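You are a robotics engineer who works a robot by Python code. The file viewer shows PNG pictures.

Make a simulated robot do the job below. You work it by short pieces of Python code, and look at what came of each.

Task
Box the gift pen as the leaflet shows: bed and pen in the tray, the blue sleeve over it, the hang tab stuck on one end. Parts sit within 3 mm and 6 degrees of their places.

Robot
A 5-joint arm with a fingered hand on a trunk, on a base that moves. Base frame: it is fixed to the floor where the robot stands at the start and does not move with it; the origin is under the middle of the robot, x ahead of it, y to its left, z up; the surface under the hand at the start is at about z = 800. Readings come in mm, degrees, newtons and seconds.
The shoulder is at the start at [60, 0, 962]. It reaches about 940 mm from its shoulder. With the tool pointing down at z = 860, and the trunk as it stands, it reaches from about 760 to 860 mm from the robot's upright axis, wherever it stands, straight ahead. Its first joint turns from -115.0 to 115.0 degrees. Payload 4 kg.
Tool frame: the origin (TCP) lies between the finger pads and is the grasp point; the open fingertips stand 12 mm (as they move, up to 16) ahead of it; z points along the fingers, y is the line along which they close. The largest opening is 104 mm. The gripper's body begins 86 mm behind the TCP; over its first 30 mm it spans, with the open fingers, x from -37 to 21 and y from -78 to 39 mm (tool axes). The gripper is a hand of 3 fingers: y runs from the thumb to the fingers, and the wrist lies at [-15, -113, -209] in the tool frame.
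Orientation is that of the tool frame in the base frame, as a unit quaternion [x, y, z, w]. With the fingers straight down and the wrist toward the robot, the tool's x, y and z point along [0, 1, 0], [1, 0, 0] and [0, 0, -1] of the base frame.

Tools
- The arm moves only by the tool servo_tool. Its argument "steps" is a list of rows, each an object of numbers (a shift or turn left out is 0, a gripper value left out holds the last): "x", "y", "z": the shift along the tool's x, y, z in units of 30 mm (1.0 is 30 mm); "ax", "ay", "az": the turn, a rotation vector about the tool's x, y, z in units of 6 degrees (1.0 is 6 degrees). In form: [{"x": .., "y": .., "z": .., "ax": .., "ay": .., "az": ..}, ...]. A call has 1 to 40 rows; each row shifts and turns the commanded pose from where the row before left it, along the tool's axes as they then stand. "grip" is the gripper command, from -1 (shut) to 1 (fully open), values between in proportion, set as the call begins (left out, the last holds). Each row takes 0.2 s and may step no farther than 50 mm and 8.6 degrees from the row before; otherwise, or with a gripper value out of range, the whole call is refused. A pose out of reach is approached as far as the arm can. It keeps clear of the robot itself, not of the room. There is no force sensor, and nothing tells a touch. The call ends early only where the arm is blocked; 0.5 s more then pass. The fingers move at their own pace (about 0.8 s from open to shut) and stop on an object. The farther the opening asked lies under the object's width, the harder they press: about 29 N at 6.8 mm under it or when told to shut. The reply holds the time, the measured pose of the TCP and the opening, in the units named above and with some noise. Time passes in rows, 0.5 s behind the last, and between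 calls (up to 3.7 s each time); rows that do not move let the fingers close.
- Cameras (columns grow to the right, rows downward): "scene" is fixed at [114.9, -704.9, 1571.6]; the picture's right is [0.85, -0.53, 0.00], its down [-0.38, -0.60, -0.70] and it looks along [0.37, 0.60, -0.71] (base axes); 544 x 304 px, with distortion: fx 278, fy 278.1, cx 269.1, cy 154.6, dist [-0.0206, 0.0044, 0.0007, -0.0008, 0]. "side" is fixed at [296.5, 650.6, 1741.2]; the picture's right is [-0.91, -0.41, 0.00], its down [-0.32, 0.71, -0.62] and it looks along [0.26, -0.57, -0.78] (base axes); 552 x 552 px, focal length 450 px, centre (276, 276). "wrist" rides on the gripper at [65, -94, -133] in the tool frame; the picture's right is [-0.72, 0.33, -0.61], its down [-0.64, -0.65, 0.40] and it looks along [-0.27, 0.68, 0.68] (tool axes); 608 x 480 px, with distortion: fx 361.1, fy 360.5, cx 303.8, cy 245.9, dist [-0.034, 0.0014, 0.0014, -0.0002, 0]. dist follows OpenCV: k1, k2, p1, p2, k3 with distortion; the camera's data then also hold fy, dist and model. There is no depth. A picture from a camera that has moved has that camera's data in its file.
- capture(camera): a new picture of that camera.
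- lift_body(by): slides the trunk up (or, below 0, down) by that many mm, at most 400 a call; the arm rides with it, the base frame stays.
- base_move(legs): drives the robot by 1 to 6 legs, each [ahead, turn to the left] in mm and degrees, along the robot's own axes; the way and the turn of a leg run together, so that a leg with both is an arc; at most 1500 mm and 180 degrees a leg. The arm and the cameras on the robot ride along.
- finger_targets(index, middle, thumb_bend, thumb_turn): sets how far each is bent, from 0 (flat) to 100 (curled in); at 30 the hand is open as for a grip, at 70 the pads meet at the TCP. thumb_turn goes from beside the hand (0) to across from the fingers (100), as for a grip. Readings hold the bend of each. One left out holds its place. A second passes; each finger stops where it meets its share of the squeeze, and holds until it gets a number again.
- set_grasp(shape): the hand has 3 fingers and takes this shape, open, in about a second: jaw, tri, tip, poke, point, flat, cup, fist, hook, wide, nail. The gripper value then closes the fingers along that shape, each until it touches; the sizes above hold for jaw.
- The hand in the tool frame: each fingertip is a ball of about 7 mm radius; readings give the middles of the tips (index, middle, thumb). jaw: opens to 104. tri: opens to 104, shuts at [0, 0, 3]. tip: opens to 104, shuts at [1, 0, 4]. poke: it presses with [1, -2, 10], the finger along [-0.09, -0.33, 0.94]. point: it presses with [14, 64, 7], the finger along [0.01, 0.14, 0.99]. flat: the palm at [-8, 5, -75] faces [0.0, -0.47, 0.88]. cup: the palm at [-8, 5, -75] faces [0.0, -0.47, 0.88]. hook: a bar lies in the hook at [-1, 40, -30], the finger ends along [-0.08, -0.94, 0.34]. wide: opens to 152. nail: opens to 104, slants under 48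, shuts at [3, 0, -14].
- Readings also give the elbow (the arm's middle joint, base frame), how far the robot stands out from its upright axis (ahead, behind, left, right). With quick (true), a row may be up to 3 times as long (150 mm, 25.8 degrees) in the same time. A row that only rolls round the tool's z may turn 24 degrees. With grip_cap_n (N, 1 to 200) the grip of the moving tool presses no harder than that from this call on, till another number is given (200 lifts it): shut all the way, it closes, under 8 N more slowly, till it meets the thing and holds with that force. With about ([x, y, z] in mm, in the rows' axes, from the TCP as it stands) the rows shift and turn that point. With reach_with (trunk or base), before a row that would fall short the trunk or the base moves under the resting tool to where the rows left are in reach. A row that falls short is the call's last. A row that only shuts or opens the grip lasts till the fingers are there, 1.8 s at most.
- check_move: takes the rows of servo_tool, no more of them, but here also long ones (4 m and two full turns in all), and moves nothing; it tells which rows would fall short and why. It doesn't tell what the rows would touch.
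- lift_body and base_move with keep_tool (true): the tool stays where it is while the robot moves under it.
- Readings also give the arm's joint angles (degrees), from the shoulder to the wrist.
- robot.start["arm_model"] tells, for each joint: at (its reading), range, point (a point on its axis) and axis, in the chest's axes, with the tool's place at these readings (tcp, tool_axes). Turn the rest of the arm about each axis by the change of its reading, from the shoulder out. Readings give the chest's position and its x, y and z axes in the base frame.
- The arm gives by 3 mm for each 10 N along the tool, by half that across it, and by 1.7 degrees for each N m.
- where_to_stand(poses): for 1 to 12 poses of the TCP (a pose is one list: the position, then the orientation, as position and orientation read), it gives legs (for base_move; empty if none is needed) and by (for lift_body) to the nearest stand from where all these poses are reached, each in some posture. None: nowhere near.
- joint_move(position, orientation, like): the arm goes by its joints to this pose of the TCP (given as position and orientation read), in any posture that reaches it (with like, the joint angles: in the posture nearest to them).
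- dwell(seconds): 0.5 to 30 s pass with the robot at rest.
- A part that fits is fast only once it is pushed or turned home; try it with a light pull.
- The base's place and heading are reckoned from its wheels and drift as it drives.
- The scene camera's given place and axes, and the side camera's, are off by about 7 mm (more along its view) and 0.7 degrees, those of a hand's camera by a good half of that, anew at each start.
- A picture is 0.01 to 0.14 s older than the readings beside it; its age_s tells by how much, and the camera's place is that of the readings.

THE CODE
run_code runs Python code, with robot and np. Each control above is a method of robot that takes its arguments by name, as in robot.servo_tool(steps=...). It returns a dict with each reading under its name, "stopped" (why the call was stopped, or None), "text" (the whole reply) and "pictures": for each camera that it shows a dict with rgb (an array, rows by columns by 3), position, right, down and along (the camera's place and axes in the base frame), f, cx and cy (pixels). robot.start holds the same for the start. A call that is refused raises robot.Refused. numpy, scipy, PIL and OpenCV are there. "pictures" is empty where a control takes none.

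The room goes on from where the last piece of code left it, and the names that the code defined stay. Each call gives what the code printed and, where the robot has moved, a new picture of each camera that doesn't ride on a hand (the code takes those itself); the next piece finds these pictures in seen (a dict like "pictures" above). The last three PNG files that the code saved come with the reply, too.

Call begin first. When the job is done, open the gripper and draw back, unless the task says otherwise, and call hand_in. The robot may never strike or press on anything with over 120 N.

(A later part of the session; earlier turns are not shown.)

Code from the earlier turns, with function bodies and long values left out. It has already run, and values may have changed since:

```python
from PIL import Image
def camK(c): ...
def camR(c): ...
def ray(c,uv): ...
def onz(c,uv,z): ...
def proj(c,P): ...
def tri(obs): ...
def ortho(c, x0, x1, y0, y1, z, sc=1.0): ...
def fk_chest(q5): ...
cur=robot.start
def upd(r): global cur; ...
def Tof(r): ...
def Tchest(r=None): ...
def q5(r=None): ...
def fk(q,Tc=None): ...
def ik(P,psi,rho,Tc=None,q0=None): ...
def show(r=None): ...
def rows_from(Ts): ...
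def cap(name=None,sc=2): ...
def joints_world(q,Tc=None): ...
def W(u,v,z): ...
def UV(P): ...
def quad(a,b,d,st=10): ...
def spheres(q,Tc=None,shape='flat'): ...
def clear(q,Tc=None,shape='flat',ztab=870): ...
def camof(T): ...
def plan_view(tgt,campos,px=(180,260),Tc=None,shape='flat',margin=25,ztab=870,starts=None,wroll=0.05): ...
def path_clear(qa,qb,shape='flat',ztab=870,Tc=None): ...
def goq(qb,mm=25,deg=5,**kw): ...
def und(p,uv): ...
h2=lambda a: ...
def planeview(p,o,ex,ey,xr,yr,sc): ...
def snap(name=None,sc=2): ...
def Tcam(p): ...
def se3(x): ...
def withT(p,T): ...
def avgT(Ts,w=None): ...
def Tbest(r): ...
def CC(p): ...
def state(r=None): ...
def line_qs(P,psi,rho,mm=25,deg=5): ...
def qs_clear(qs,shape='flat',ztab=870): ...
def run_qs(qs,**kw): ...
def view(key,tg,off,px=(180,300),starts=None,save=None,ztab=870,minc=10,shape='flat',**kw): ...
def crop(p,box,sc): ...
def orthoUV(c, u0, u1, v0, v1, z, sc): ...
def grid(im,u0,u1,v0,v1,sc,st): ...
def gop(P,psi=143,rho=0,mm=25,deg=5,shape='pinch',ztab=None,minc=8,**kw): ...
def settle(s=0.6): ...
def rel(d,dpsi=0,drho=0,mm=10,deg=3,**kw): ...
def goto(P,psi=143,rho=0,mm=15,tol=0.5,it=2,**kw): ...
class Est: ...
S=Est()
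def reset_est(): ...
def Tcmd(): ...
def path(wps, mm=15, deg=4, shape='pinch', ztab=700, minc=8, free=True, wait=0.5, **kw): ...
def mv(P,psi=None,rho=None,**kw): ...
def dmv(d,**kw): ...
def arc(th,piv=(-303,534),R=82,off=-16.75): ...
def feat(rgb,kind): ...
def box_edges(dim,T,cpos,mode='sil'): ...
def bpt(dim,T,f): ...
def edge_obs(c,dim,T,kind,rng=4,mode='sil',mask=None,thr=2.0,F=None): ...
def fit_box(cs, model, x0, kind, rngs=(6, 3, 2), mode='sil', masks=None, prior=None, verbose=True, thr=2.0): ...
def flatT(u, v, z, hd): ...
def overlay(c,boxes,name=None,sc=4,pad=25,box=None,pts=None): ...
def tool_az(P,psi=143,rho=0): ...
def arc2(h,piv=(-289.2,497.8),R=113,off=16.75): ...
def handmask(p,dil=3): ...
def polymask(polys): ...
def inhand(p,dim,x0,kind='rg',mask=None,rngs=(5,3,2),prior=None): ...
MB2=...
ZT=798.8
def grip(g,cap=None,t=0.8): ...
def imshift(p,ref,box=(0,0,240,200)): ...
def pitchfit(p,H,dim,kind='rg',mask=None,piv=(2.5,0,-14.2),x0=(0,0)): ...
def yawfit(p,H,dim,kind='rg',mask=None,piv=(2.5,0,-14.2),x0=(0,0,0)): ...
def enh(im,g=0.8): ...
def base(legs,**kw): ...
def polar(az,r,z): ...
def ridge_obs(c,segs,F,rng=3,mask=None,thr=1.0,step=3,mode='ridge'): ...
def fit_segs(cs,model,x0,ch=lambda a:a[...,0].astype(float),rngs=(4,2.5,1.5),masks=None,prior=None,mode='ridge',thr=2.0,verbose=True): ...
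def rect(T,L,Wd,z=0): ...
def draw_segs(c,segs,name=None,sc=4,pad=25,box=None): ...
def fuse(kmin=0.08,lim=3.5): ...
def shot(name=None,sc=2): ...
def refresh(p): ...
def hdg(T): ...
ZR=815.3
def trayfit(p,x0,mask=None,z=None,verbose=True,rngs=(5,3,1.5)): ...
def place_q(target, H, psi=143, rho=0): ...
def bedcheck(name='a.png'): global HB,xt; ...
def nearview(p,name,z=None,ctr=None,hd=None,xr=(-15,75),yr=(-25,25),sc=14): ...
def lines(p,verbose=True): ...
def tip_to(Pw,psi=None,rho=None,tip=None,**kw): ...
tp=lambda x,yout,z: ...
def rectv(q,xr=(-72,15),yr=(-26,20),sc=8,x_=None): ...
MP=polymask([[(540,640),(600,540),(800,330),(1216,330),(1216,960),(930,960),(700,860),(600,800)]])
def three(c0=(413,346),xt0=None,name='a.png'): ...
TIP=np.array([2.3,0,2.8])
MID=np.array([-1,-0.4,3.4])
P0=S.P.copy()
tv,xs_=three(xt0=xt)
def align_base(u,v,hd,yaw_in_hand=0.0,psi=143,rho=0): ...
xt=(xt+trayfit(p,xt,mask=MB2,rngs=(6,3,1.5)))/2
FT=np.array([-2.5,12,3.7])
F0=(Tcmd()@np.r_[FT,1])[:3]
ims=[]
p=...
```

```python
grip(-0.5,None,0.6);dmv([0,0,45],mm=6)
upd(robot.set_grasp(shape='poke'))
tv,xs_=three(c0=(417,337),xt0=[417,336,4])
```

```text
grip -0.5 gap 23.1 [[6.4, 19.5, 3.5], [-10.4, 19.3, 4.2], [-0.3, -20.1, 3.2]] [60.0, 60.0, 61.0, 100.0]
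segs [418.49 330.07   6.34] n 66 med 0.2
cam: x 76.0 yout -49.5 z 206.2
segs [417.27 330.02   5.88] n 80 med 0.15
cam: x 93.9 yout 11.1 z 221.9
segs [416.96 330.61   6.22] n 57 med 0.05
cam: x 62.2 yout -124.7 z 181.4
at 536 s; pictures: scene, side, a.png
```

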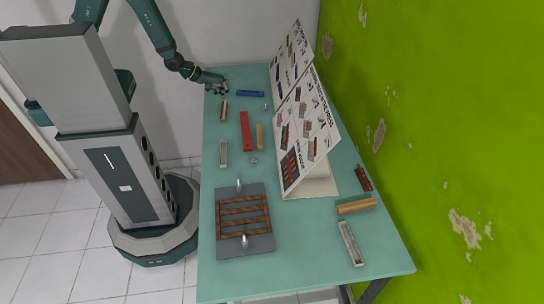

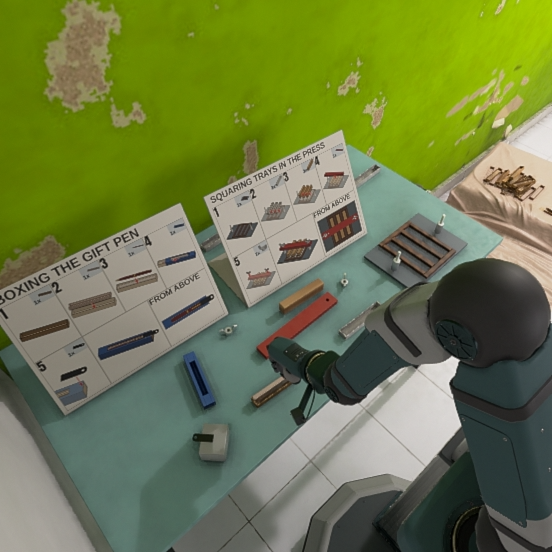

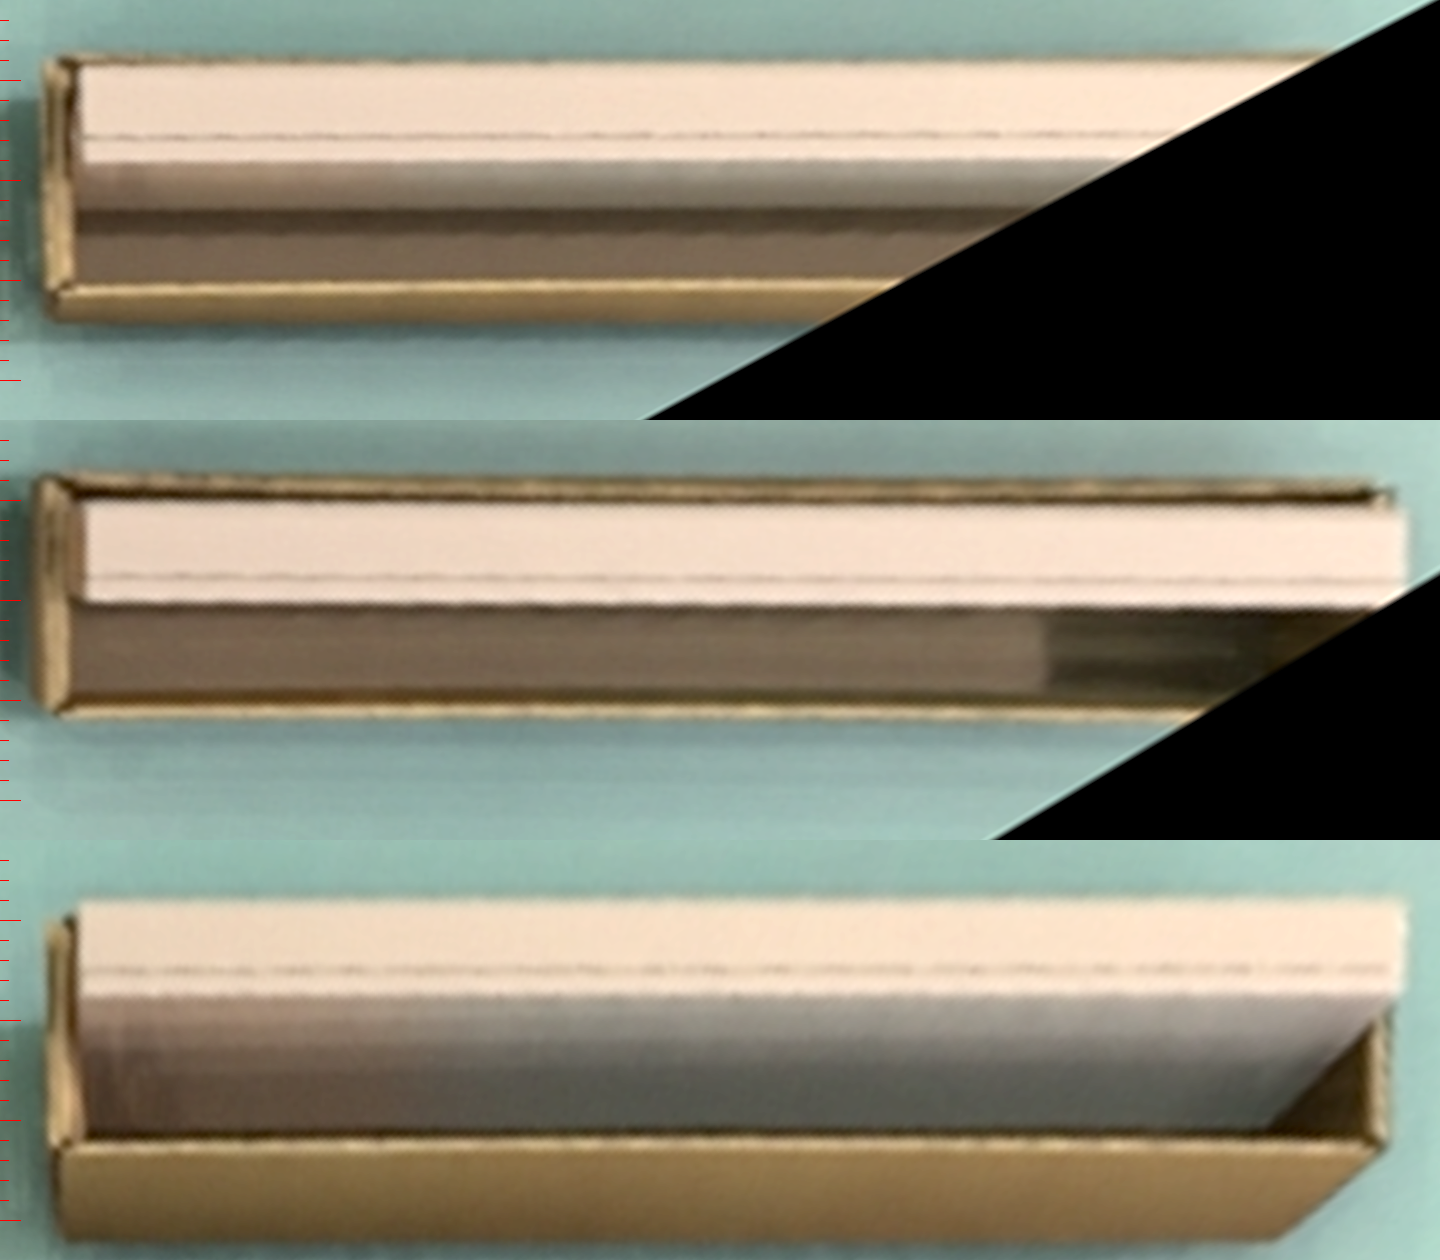

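```python
xt=np.mean(xs_,0)
mv(W(415,340,880),143,0)
align_base(xt[0],xt[1],xt[2])
upd(robot.set_grasp(shape='nail'));grip(-0.7,200)
MNo=polymask([[(590,560),(625,500),(800,330),(1216,330),(1216,960),(930,960),(760,880),(490,850),(500,700),(545,620)]])
xs_=[]
for P in(W(410,362,855),W(425,362,845)):
    mv(P,143,0);p=shot();xs_.append(fit_box([p],lambda x,i:(np.array([134.8,24,16.5]),flatT(x[0],x[1],ZT,x[2])),xt,'rg',rngs=(8,4,2),masks=[MNo]));xs_.append(trayfit(p,xs_[-1],mask=MNo))
print(cur['fingertips']);rv=rectv(p,xr=(-72,72),x_=xs_[-1]);Image.fromarray(rv).save('a.png')
```

```text
base ahead 18.542033975926664
base [41.0, 409.3, 64.8] uv [ 391.27 -126.94] hd from +u -1.51 chest [41.9, 408.7, 1110.1] shoulder [ 451.07 -124.38 1110.1 ]
grip -0.7 gap 15.6 [[2.2, 14.4, -13.8], [-8.6, -4.2, -47.3], [1.6, -16.3, -14.7]] [73.0, 93.0, 50.0, 100.0]
fit [418.47 329.98   5.85] n 101 med 0.29
segs [418.22 329.76   6.05] n 83 med 0.11
fit [417.95 330.72   6.01] n 80 med 0.23
segs [418.16 330.58   6.18] n 67 med 0.14
[[2.2, 14.4, -13.8], [-8.6, -4.2, -47.3], [1.6, -16.3, -14.7]]
at 546 s; pictures: scene, side, a.png
```

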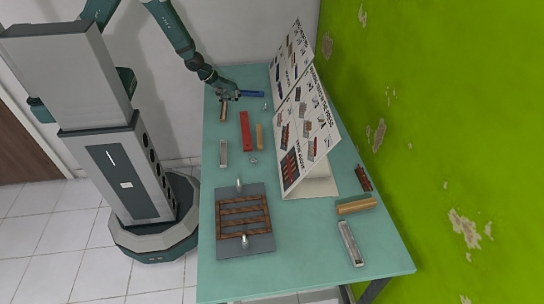

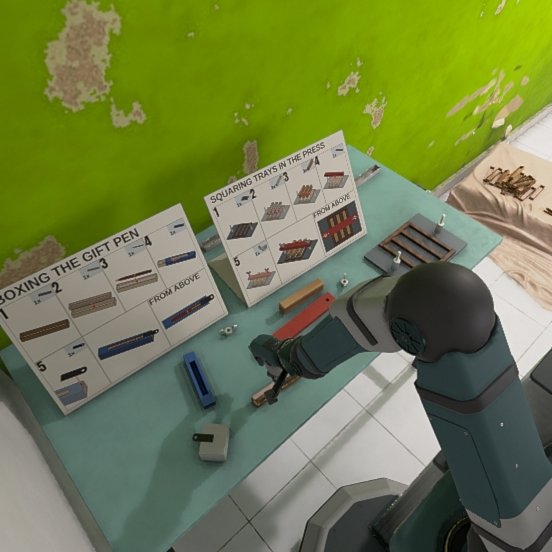

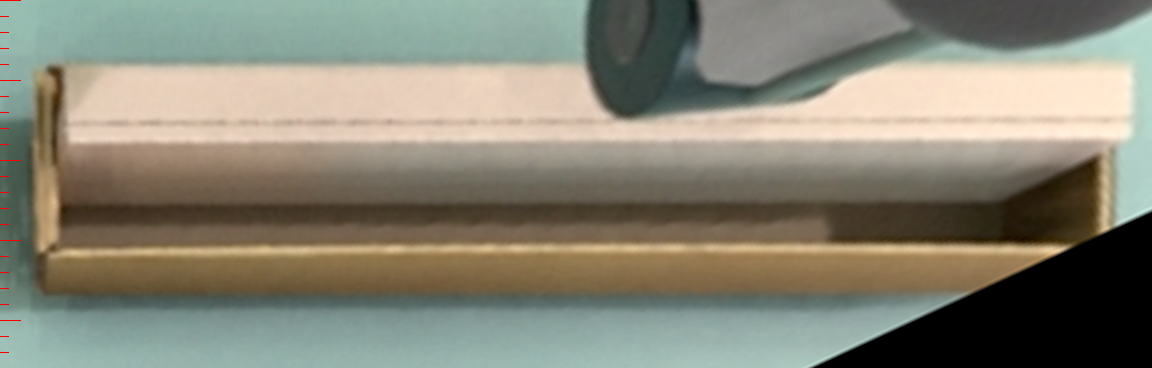

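```python
xt=np.mean(xs_,0);Tt=flatT(xt[0],xt[1],0,xt[2]);NM=np.array([2.4,-0.4,-14.15])
tip_to(tp(0.5,6.8,ZR+25),140,0,tip=NM);tip_to(tp(0.5,6.8,ZR+11),tip=NM,mm=4);p=shot();ims=[rectv(p,xr=(-72,25),yr=(-26,30),sc=7)]
for h in(8,6,4.5):
    tip_to(tp(0.5,6.8,ZR+h),tip=NM,mm=2,free=False);p=shot();ims.append(rectv(p,xr=(-72,25),yr=(-26,30),sc=7));print(h,S.e,cur['fingertips'])
Image.fromarray(np.vstack([np.hstack(ims[:2]),np.hstack(ims[2:])])).save('a.png')
```

```text
8 [0.24 0.16 0.93] [[2.2, 14.4, -13.8], [-8.6, -4.2, -47.3], [1.6, -16.3, -14.7]]
6 [0.4  0.03 1.09] [[2.2, 14.4, -13.8], [-8.6, -4.2, -47.3], [1.6, -16.3, -14.7]]
4.5 [0.35 0.23 2.03] [[2.2, 14.4, -13.8], [-8.6, -4.2, -47.3], [2.1, -15.5, -15.4]]
at 553 s; pictures: scene, side, a.png
```

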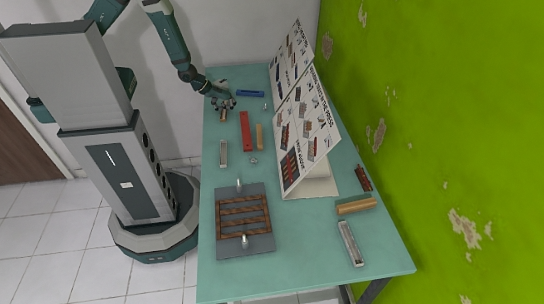

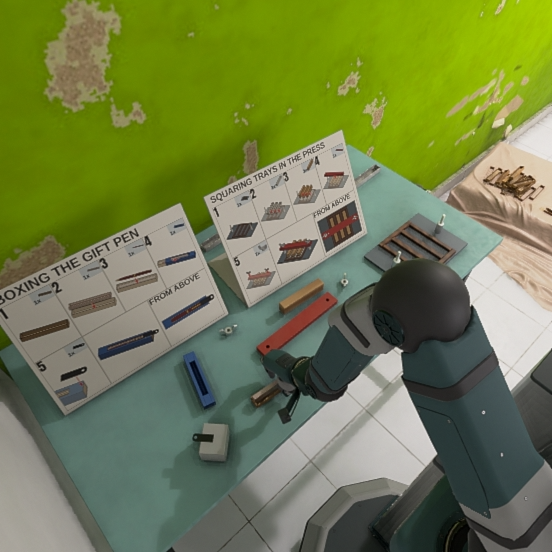

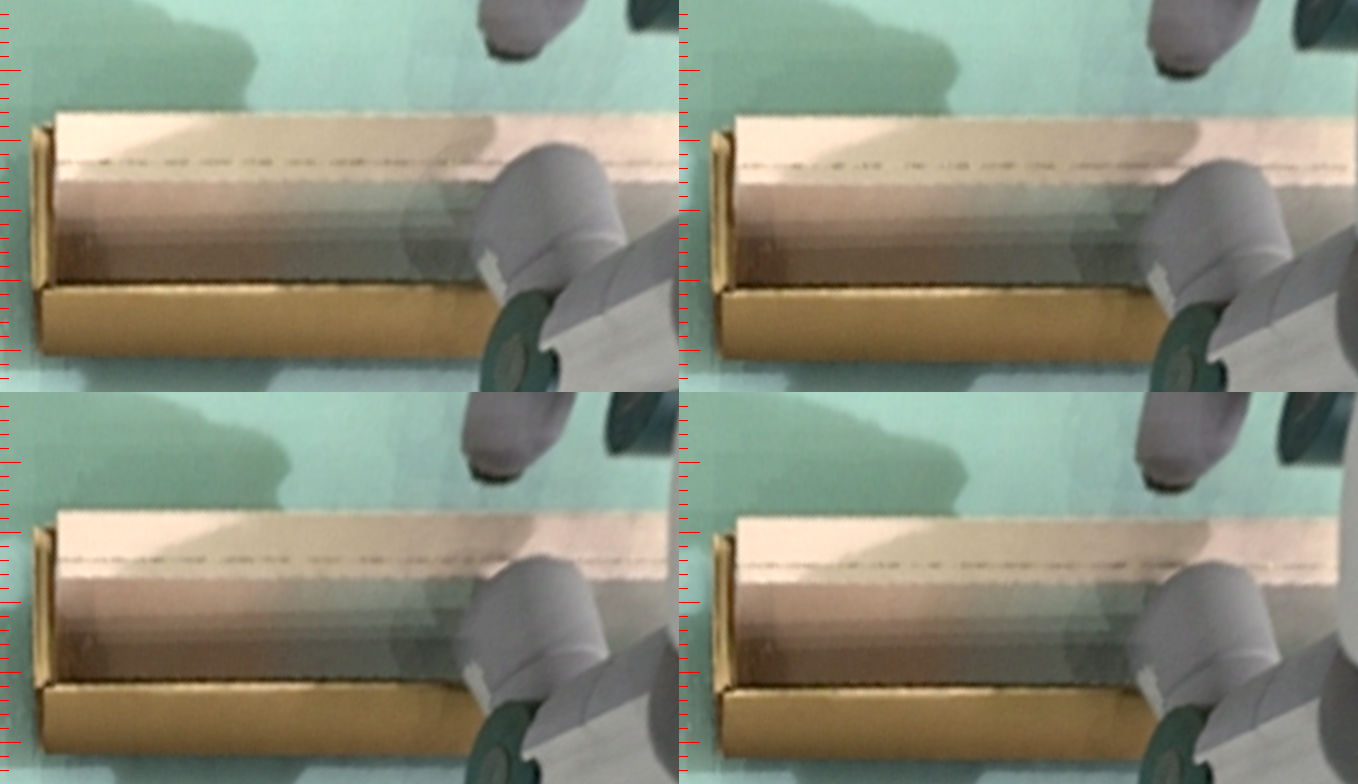

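```python
tip_to(tp(0.5,6.8,ZR+4.6),143,0,tip=NM,mm=2,free=False,wait=0)
upd(robot.servo_tool(steps=[{}],grip=-1,grip_cap_n=2.5));print(cur['finger_gap'],cur['fingertips'])
p=shot();ims=[enh(crop(p,(130,170,400,420),3))]
dmv([0,0,22],mm=5,wait=0);print(cur['finger_gap'],cur['fingertips'])
p=shot();ims.append(enh(crop(p,(130,170,400,420),3)))
Image.fromarray(np.hstack(ims)).save('a.png')
```

```text
7.1 [[2.1, 8.4, -14.4], [-9.5, -3.6, -51.1], [3.4, -13.2, -16.0]]
6.5 [[2.1, 8.4, -14.4], [-9.5, -3.6, -51.1], [3.4, -13.2, -16.0]]
at 556 s; pictures: scene, side, a.png
```

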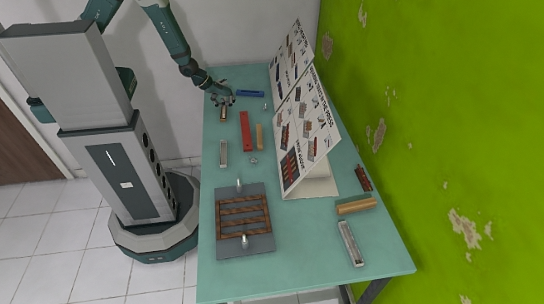

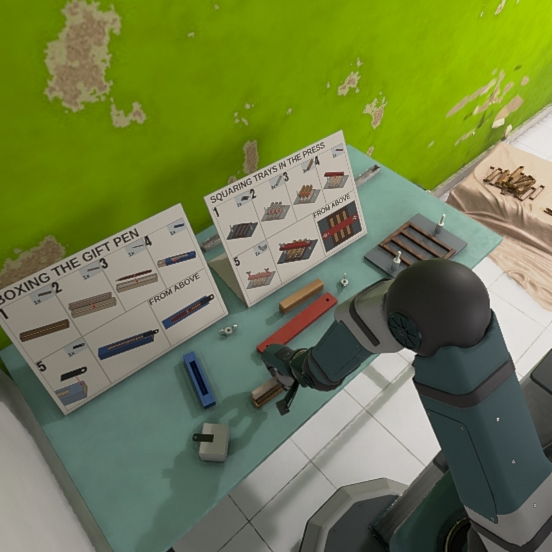

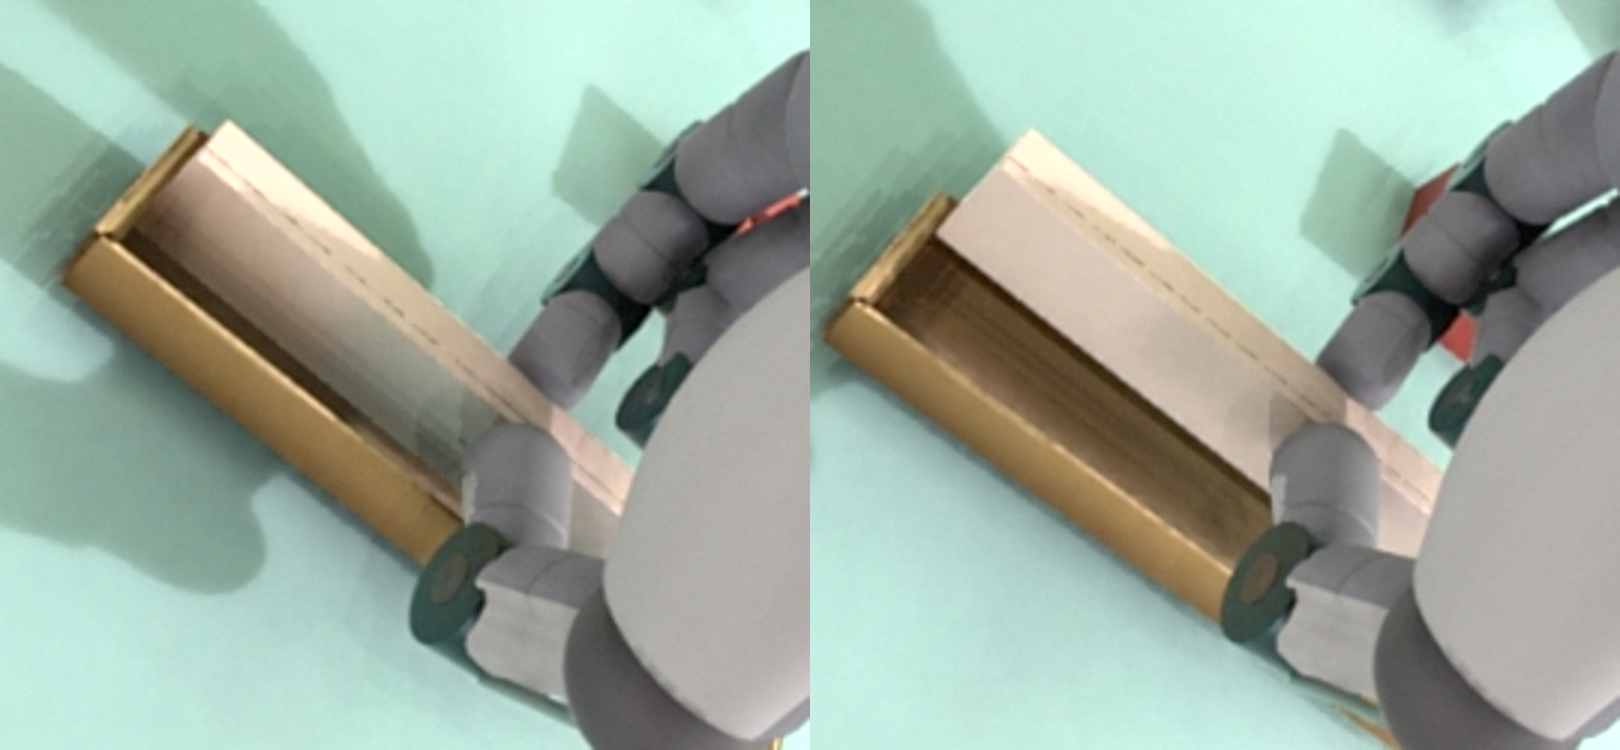

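```python
def tipwp(Pw,psi,rho=0,tip=None): return (place_q(np.array(Pw,float),se3(np.r_[tip,0,0,0]),psi,rho)[0],psi,rho)
path([tipwp(W(420,320,ZR+32),140,0,NM),tipwp(W(421,285,ZR+28),125,0,NM),tipwp(W(421,284,ZT+27),110,0,NM),tipwp(W(421,284,ZT+20.6),110,0,NM)],mm=8,deg=5,wait=0)
p=shot();ims=[enh(crop(p,(130,170,400,420),3))];print(cur['finger_gap'])
grip(-0.3,None,0.8);p=shot();ims.append(enh(crop(p,(130,170,400,420),3)))
Image.fromarray(np.hstack(ims)).save('a.png')
mv(S.P+[0,0,30],125,0,mm=8);mv(W(415,320,860),143,0);p=shot('b.png')
```

```text
Traceback (most recent call last):
  File "code80", line 3, in <module>
    path([tipwp(W(420,320,ZR+32),140,0,NM),tipwp(W(421,285,ZR+28),125,0,NM),tipwp(W(421,284,ZT+27),110,0,NM),tipwp(W(421,284,ZT+20.6),110,0,NM)],mm=8,deg=5,wait=0)
    ~~~~^^^^^^^^^^^^^^^^^^^^^^^^^^^^^^^^^^^^^^^^^^^^^^^^^^^^^^^^^^^^^^^^^^^^^^^^^^^^^^^^^^^^^^^^^^^^^^^^^^^^^^^^^^^^^^^^^^^^^^^^^^^^^^^^^^^^^^^^^^^^^^^^^^^^^^^^^^^
  File "code25", line 26, in path
    if not ok: raise Exception('ik fails %s'%q)
               ^^^^^^^^^^^^^^^^^^^^^^^^^^^^^^^^
Exception: ik fails [ 95.2   38.95 147.08 -61.03   0.  ]
at 556 s; pictures: none, as the robot has not moved
```

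```python
path([tipwp(W(420,320,ZR+32),140,0,NM),tipwp(W(421,288,ZR+28),140,0,NM),tipwp(W(421,288,ZT+32),140,0,NM)],mm=8,deg=5,wait=0)
upd(robot.lift_body(by=130,keep_tool=True));upd(robot.dwell(seconds=0.5));reset_est();show();print(UV(S.P),S.psi,S.rho)
path([tipwp(W(421,284,ZT+28),110,0,NM)],mm=8,deg=5)
p=shot();ims=[enh(crop(p,(130,170,400,420),3))];print(cur['finger_gap'])
path([tipwp(W(421,284,ZT+20.8),110,0,NM)],mm=3,wait=0)
grip(-0.3,None,0.8);p=shot();ims.append(enh(crop(p,(130,170,400,420),3)))
Image.fromarray(np.hstack(ims)).save('a.png')
mv(S.P+[0,0,30],125,0,mm=8);mv(W(415,320,860),143,0);p=shot('b.png')
```

```text
t 561.1 P [432.6, 267.7, 816.8] q [ 95.1  59.9 129.7 -49.6   0. ] psi 140.0 gap 6.5 base [41.0, 409.3, 64.8] chest [41.2, 408.8, 1237.1]
[418.85 288.37 816.41] 140.0 0.0
6.5
grip -0.3 gap 40.6 [[0.7, 26.4, -14.2], [-9.4, -3.8, -46.6], [-0.5, -29.3, -16.0]] [66.0, 93.0, 41.0, 100.0]
at 570 s; pictures: scene, side, a.png, b.png
```

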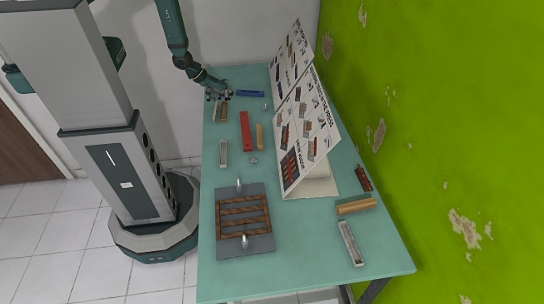

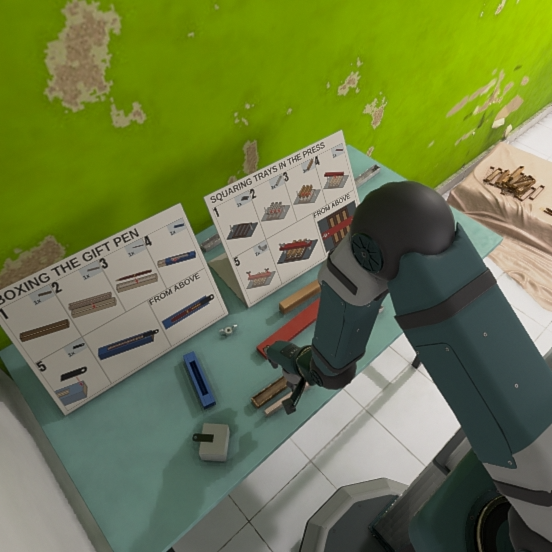

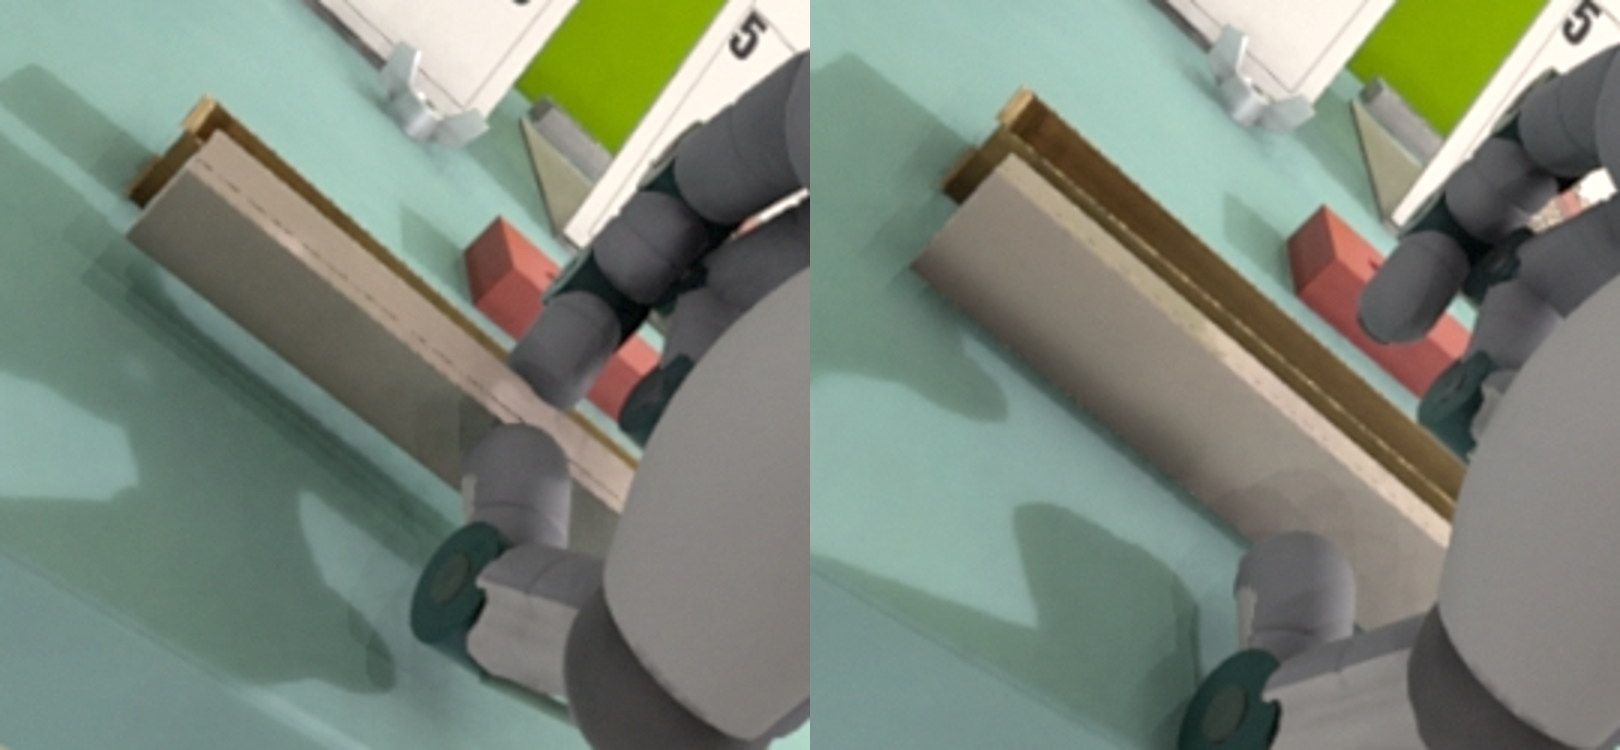

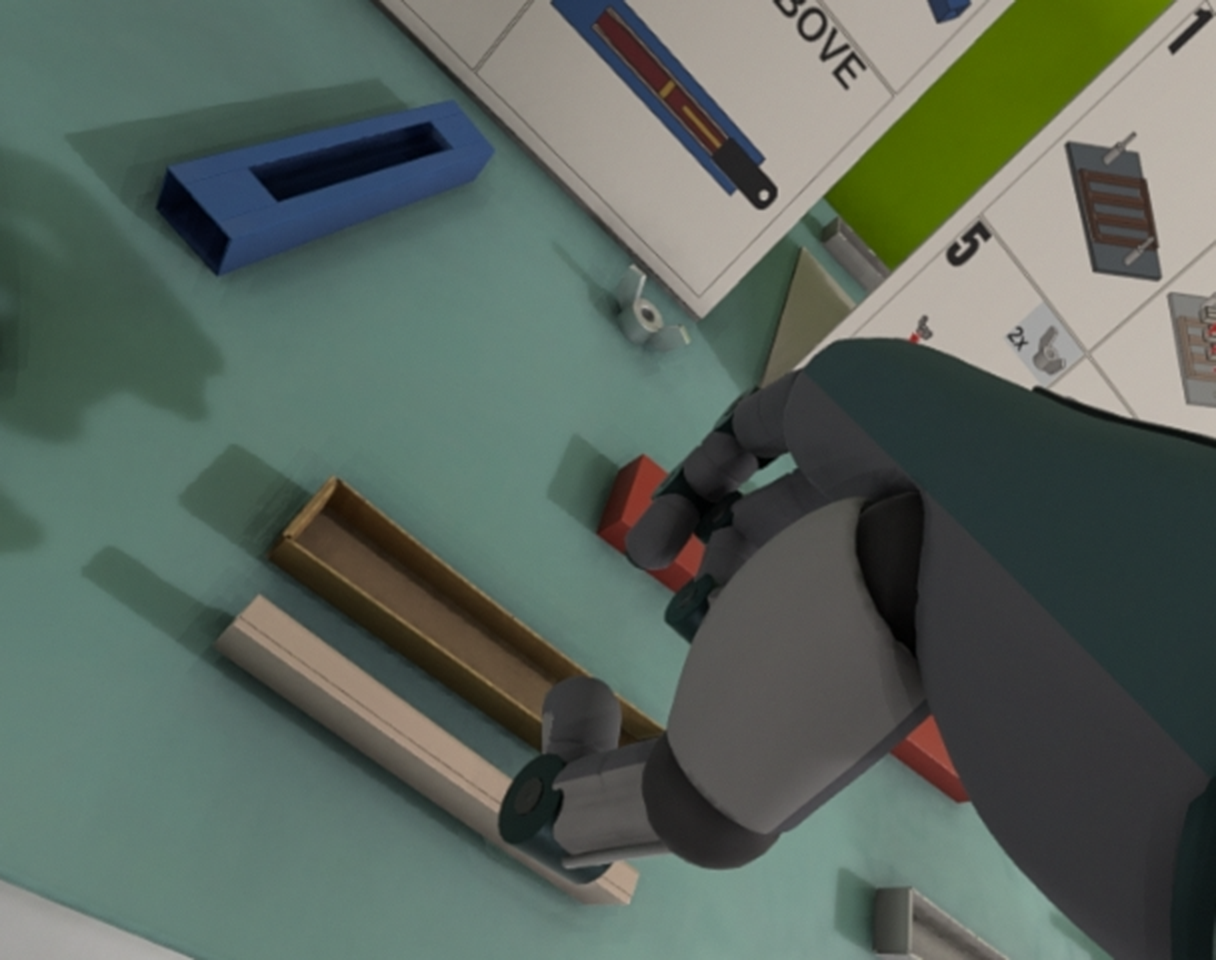

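```python
upd(robot.set_grasp(shape='poke'))
mv(W(415,315,865),143,0);p=shot()
A=UV(onz(p,h2([(260,596)]),ZT+19.5));print(A)
xb=fit_box([p],lambda x,i:(np.array([127.8,10.6,19.7]),flatT(x[0],x[1],ZT,x[2])),[421,297,5.5],'rg',rngs=(12,8,4,2),masks=[MP])
xt=trayfit(p,xt,mask=MP,rngs=(8,5,3,1.5))
overlay(p,[(np.array([127.8,10.6,19.7]),flatT(xb[0],xb[1],ZT,xb[2]))],'a.png',sc=3,pad=50)
```

```text
[[481.6 302.4 818.3]]
fit [419.9  292.61   6.69] n 95 med 0.45
segs [417.5  328.4    4.95] n 64 med 0.15
at 573 s; pictures: scene, side, a.png
```

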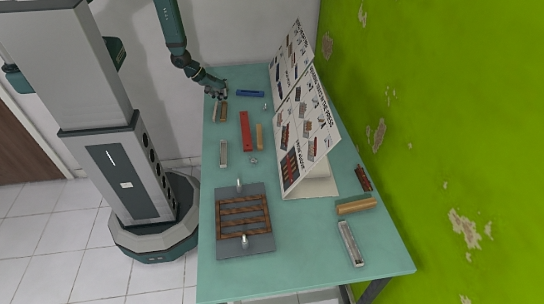

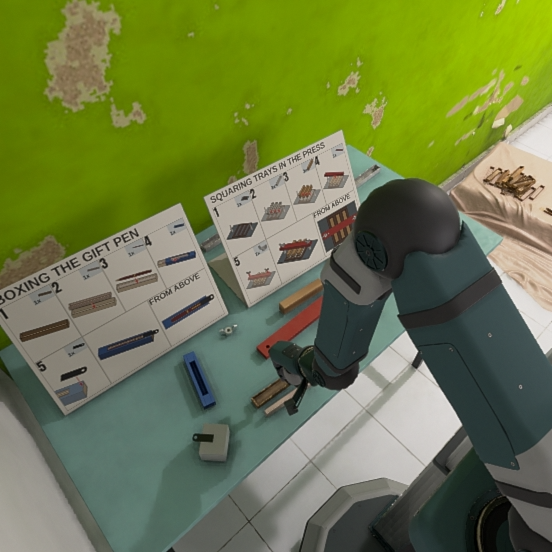

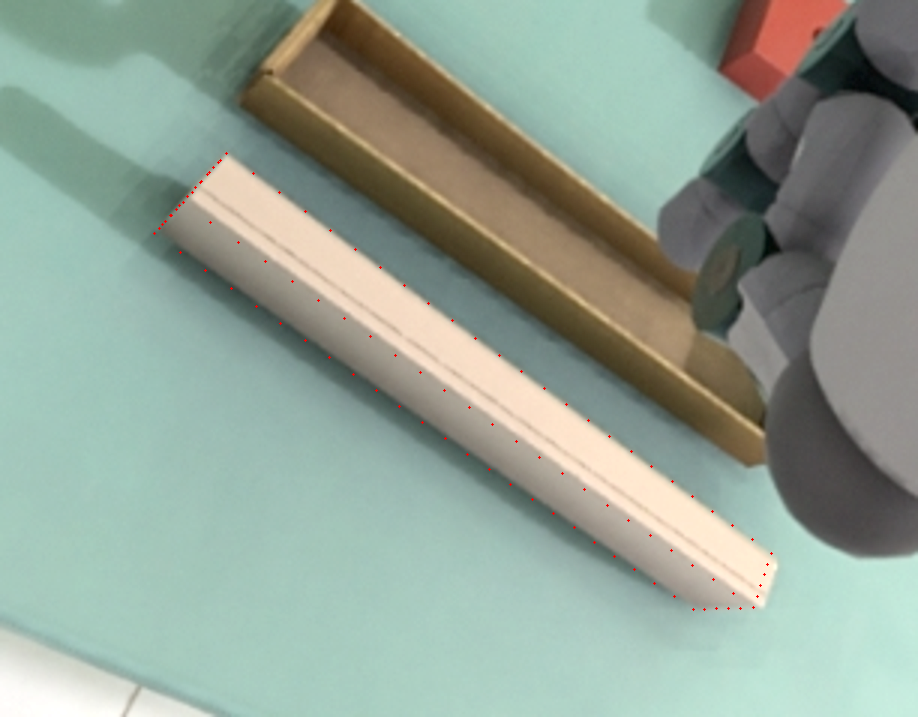

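```python
import inspect
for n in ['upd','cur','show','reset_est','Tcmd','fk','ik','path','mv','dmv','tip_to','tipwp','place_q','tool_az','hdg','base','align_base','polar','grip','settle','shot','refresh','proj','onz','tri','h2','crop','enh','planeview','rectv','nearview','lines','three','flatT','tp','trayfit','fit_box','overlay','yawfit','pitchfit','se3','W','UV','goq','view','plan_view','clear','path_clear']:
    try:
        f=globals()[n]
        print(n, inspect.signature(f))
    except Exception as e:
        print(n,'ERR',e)
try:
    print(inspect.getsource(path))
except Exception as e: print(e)
print(xt, xb)
show()
```

```text
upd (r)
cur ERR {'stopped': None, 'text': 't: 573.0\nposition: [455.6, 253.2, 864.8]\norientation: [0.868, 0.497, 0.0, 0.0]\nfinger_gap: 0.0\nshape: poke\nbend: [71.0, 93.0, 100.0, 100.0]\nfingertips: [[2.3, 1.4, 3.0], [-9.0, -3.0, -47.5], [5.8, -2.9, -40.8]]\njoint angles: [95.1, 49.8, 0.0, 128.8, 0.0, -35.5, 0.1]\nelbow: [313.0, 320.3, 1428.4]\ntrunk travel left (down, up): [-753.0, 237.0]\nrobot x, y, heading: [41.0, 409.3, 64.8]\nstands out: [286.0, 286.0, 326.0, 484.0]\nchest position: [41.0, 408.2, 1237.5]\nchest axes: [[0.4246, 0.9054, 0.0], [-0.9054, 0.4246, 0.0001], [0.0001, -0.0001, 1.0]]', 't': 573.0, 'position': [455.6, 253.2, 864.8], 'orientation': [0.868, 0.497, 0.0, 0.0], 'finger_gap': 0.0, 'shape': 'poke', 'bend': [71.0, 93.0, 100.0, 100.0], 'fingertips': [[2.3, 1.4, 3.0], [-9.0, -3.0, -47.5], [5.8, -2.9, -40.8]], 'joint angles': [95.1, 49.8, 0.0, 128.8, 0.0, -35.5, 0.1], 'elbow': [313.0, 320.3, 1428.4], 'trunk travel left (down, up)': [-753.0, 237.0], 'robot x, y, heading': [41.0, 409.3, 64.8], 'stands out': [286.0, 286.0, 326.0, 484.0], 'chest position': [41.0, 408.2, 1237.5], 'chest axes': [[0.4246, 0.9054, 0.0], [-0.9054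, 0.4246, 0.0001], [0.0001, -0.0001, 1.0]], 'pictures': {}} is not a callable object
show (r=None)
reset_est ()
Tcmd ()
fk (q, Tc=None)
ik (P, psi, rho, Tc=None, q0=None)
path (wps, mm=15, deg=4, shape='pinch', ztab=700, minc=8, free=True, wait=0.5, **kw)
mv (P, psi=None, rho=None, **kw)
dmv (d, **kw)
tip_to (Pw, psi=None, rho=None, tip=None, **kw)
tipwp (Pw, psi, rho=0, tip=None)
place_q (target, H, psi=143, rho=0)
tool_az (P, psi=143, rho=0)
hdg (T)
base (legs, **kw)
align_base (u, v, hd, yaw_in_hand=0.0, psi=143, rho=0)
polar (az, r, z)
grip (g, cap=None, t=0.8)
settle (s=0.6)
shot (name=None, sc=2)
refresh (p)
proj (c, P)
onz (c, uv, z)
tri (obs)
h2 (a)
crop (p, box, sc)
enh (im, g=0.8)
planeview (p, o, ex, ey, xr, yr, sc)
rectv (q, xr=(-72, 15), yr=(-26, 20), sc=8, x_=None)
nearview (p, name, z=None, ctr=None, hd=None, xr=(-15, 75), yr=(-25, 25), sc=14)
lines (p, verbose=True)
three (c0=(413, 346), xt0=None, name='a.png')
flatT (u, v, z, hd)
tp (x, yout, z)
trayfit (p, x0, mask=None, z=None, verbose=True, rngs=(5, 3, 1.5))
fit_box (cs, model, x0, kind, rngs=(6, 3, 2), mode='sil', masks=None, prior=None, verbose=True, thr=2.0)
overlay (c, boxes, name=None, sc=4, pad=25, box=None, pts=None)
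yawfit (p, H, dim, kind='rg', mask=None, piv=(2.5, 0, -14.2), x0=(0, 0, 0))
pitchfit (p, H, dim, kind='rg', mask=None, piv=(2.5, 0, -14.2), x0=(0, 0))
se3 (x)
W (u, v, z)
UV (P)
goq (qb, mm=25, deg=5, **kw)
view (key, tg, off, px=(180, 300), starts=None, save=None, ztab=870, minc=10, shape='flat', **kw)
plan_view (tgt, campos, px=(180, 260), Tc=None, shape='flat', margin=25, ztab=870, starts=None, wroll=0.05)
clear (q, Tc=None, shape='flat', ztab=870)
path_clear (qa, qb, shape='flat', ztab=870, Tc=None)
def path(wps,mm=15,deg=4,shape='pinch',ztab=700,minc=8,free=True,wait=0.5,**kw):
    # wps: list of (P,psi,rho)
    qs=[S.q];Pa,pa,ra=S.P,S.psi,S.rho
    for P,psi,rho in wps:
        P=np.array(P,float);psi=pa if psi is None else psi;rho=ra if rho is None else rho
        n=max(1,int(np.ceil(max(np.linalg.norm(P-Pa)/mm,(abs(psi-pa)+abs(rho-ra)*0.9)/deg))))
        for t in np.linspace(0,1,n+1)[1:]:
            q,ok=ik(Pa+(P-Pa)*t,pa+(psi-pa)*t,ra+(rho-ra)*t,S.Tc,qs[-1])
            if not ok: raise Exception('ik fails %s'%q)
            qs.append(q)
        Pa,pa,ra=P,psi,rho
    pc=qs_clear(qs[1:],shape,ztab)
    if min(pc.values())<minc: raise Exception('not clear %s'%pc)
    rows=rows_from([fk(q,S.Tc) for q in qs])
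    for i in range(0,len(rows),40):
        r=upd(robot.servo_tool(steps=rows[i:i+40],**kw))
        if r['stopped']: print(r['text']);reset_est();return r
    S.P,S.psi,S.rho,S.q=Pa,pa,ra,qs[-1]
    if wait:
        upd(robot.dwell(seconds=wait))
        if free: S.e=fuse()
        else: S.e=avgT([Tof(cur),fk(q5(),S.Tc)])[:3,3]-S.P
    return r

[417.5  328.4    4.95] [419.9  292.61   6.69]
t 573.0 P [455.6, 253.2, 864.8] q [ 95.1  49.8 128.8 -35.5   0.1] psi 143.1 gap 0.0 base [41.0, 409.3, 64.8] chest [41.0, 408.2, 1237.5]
at 573 s; pictures: none, as the robot has not moved
```

```python
p=shot('a.png')
print(UV(S.P),S.psi,S.rho)
im=overlay(p,[(np.array([127.8,9.6,19.5]),flatT(xb[0],xb[1],ZT,xb[2]))],'b.png',sc=3,pad=60)
```

```text
[415.01 315.17 864.96] 143.02 0.020000000000000004
at 573 s; pictures: a.png, b.png
```

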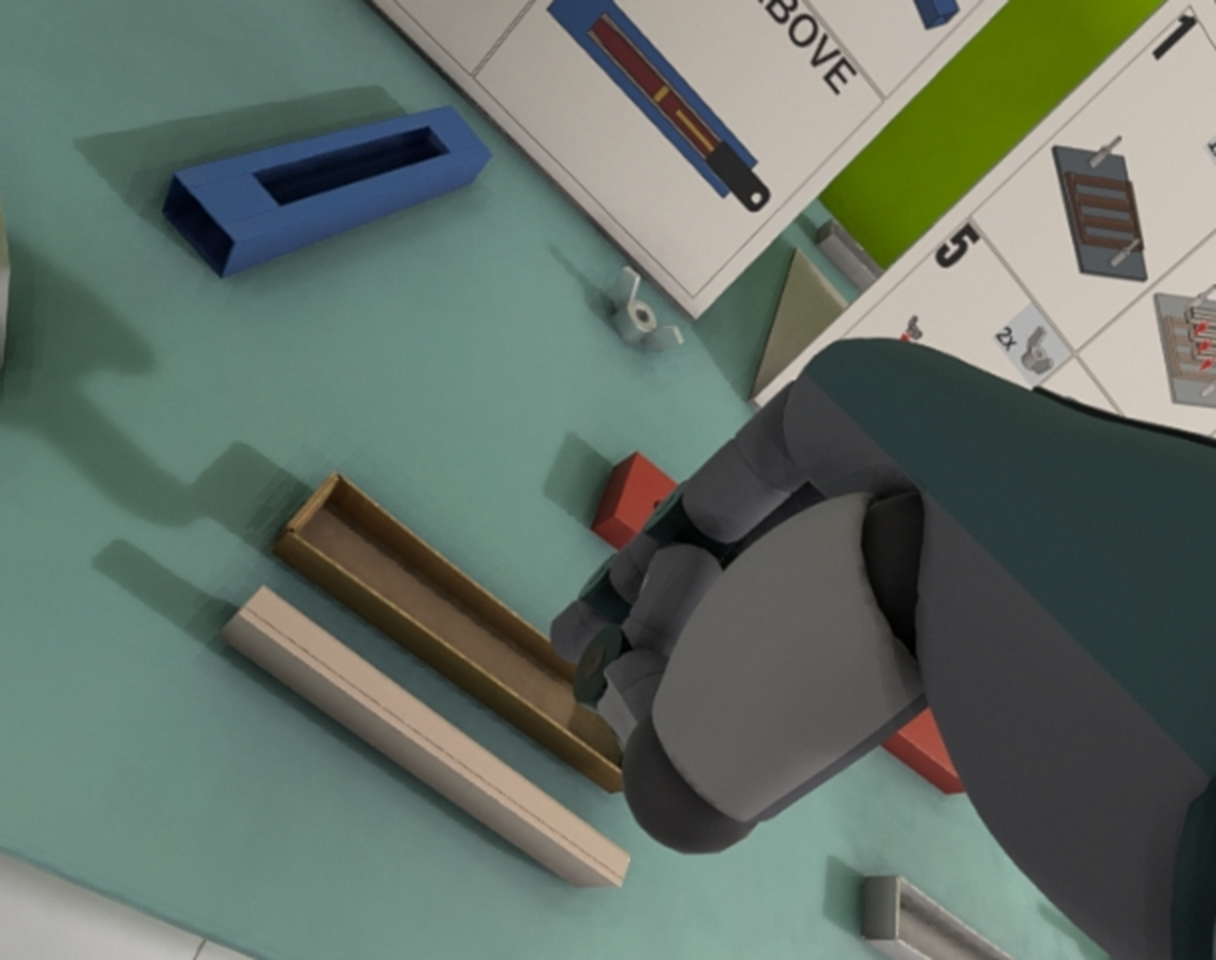

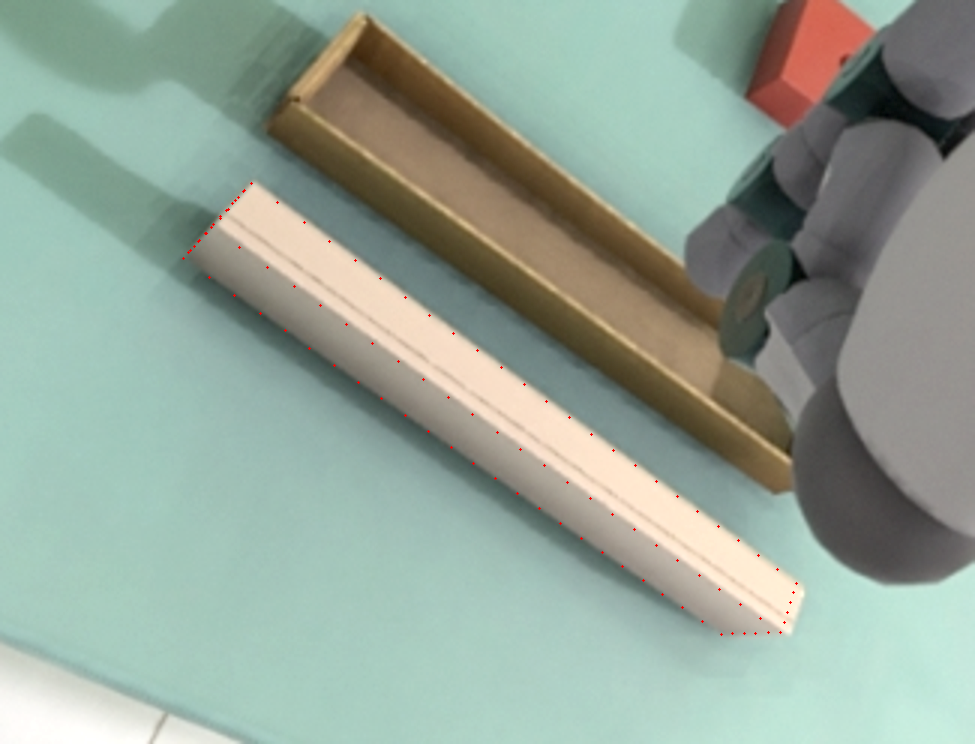

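```python
Tb=flatT(xb[0],xb[1],0,xb[2])
bp=lambda x,yout,z:(Tb@[x,-yout,z,1])[:3]
print(UV(bp(0,14,820)),TIP)
tip_to(bp(0,14.2,835),143,0)
tip_to(bp(0,14.2,ZT+19.5),143,0,mm=5)
p=shot('a.png')
```

```text
[418.26 306.51 820.  ] [2.3 0.  2.8]
at 576 s; pictures: scene, side, a.png
```

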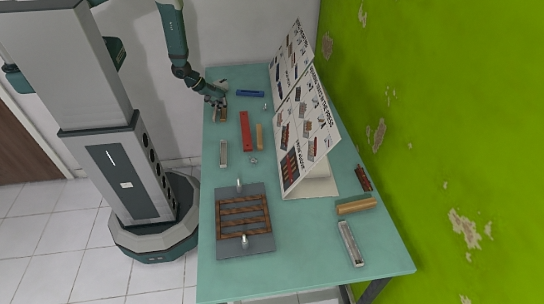

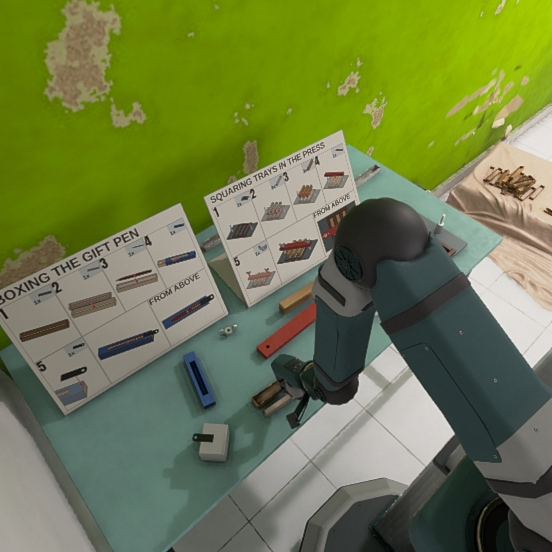

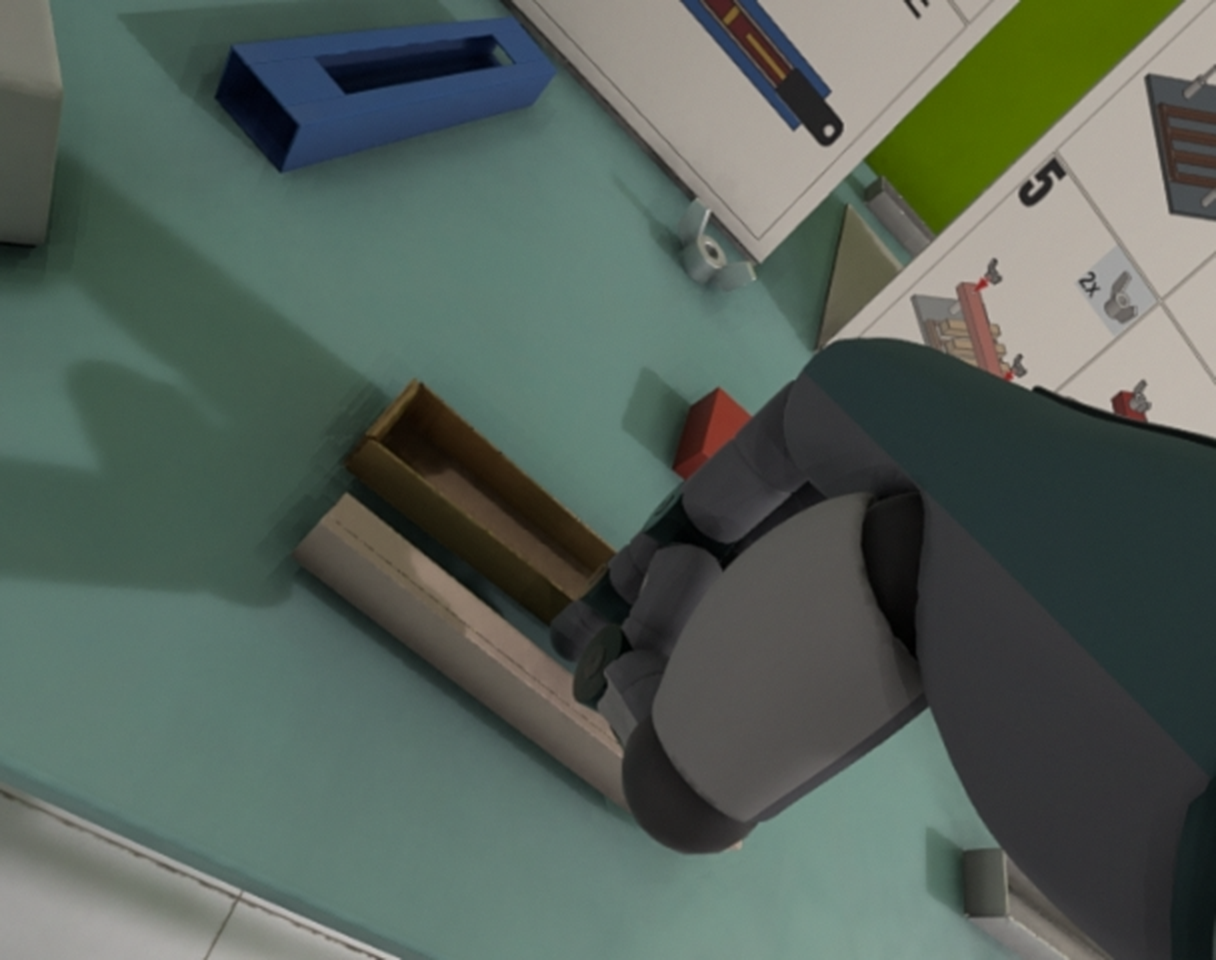

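```python
path([tipwp(bp(0,12,ZT+19.5),143,0,TIP),tipwp(bp(0,2,ZT+22.3),143,0,TIP),tipwp(bp(0,-1,ZT+22.8),143,0,TIP)],mm=1.5)
p=shot('a.png')
```

```text
at 579 s; pictures: scene, side, a.png
```

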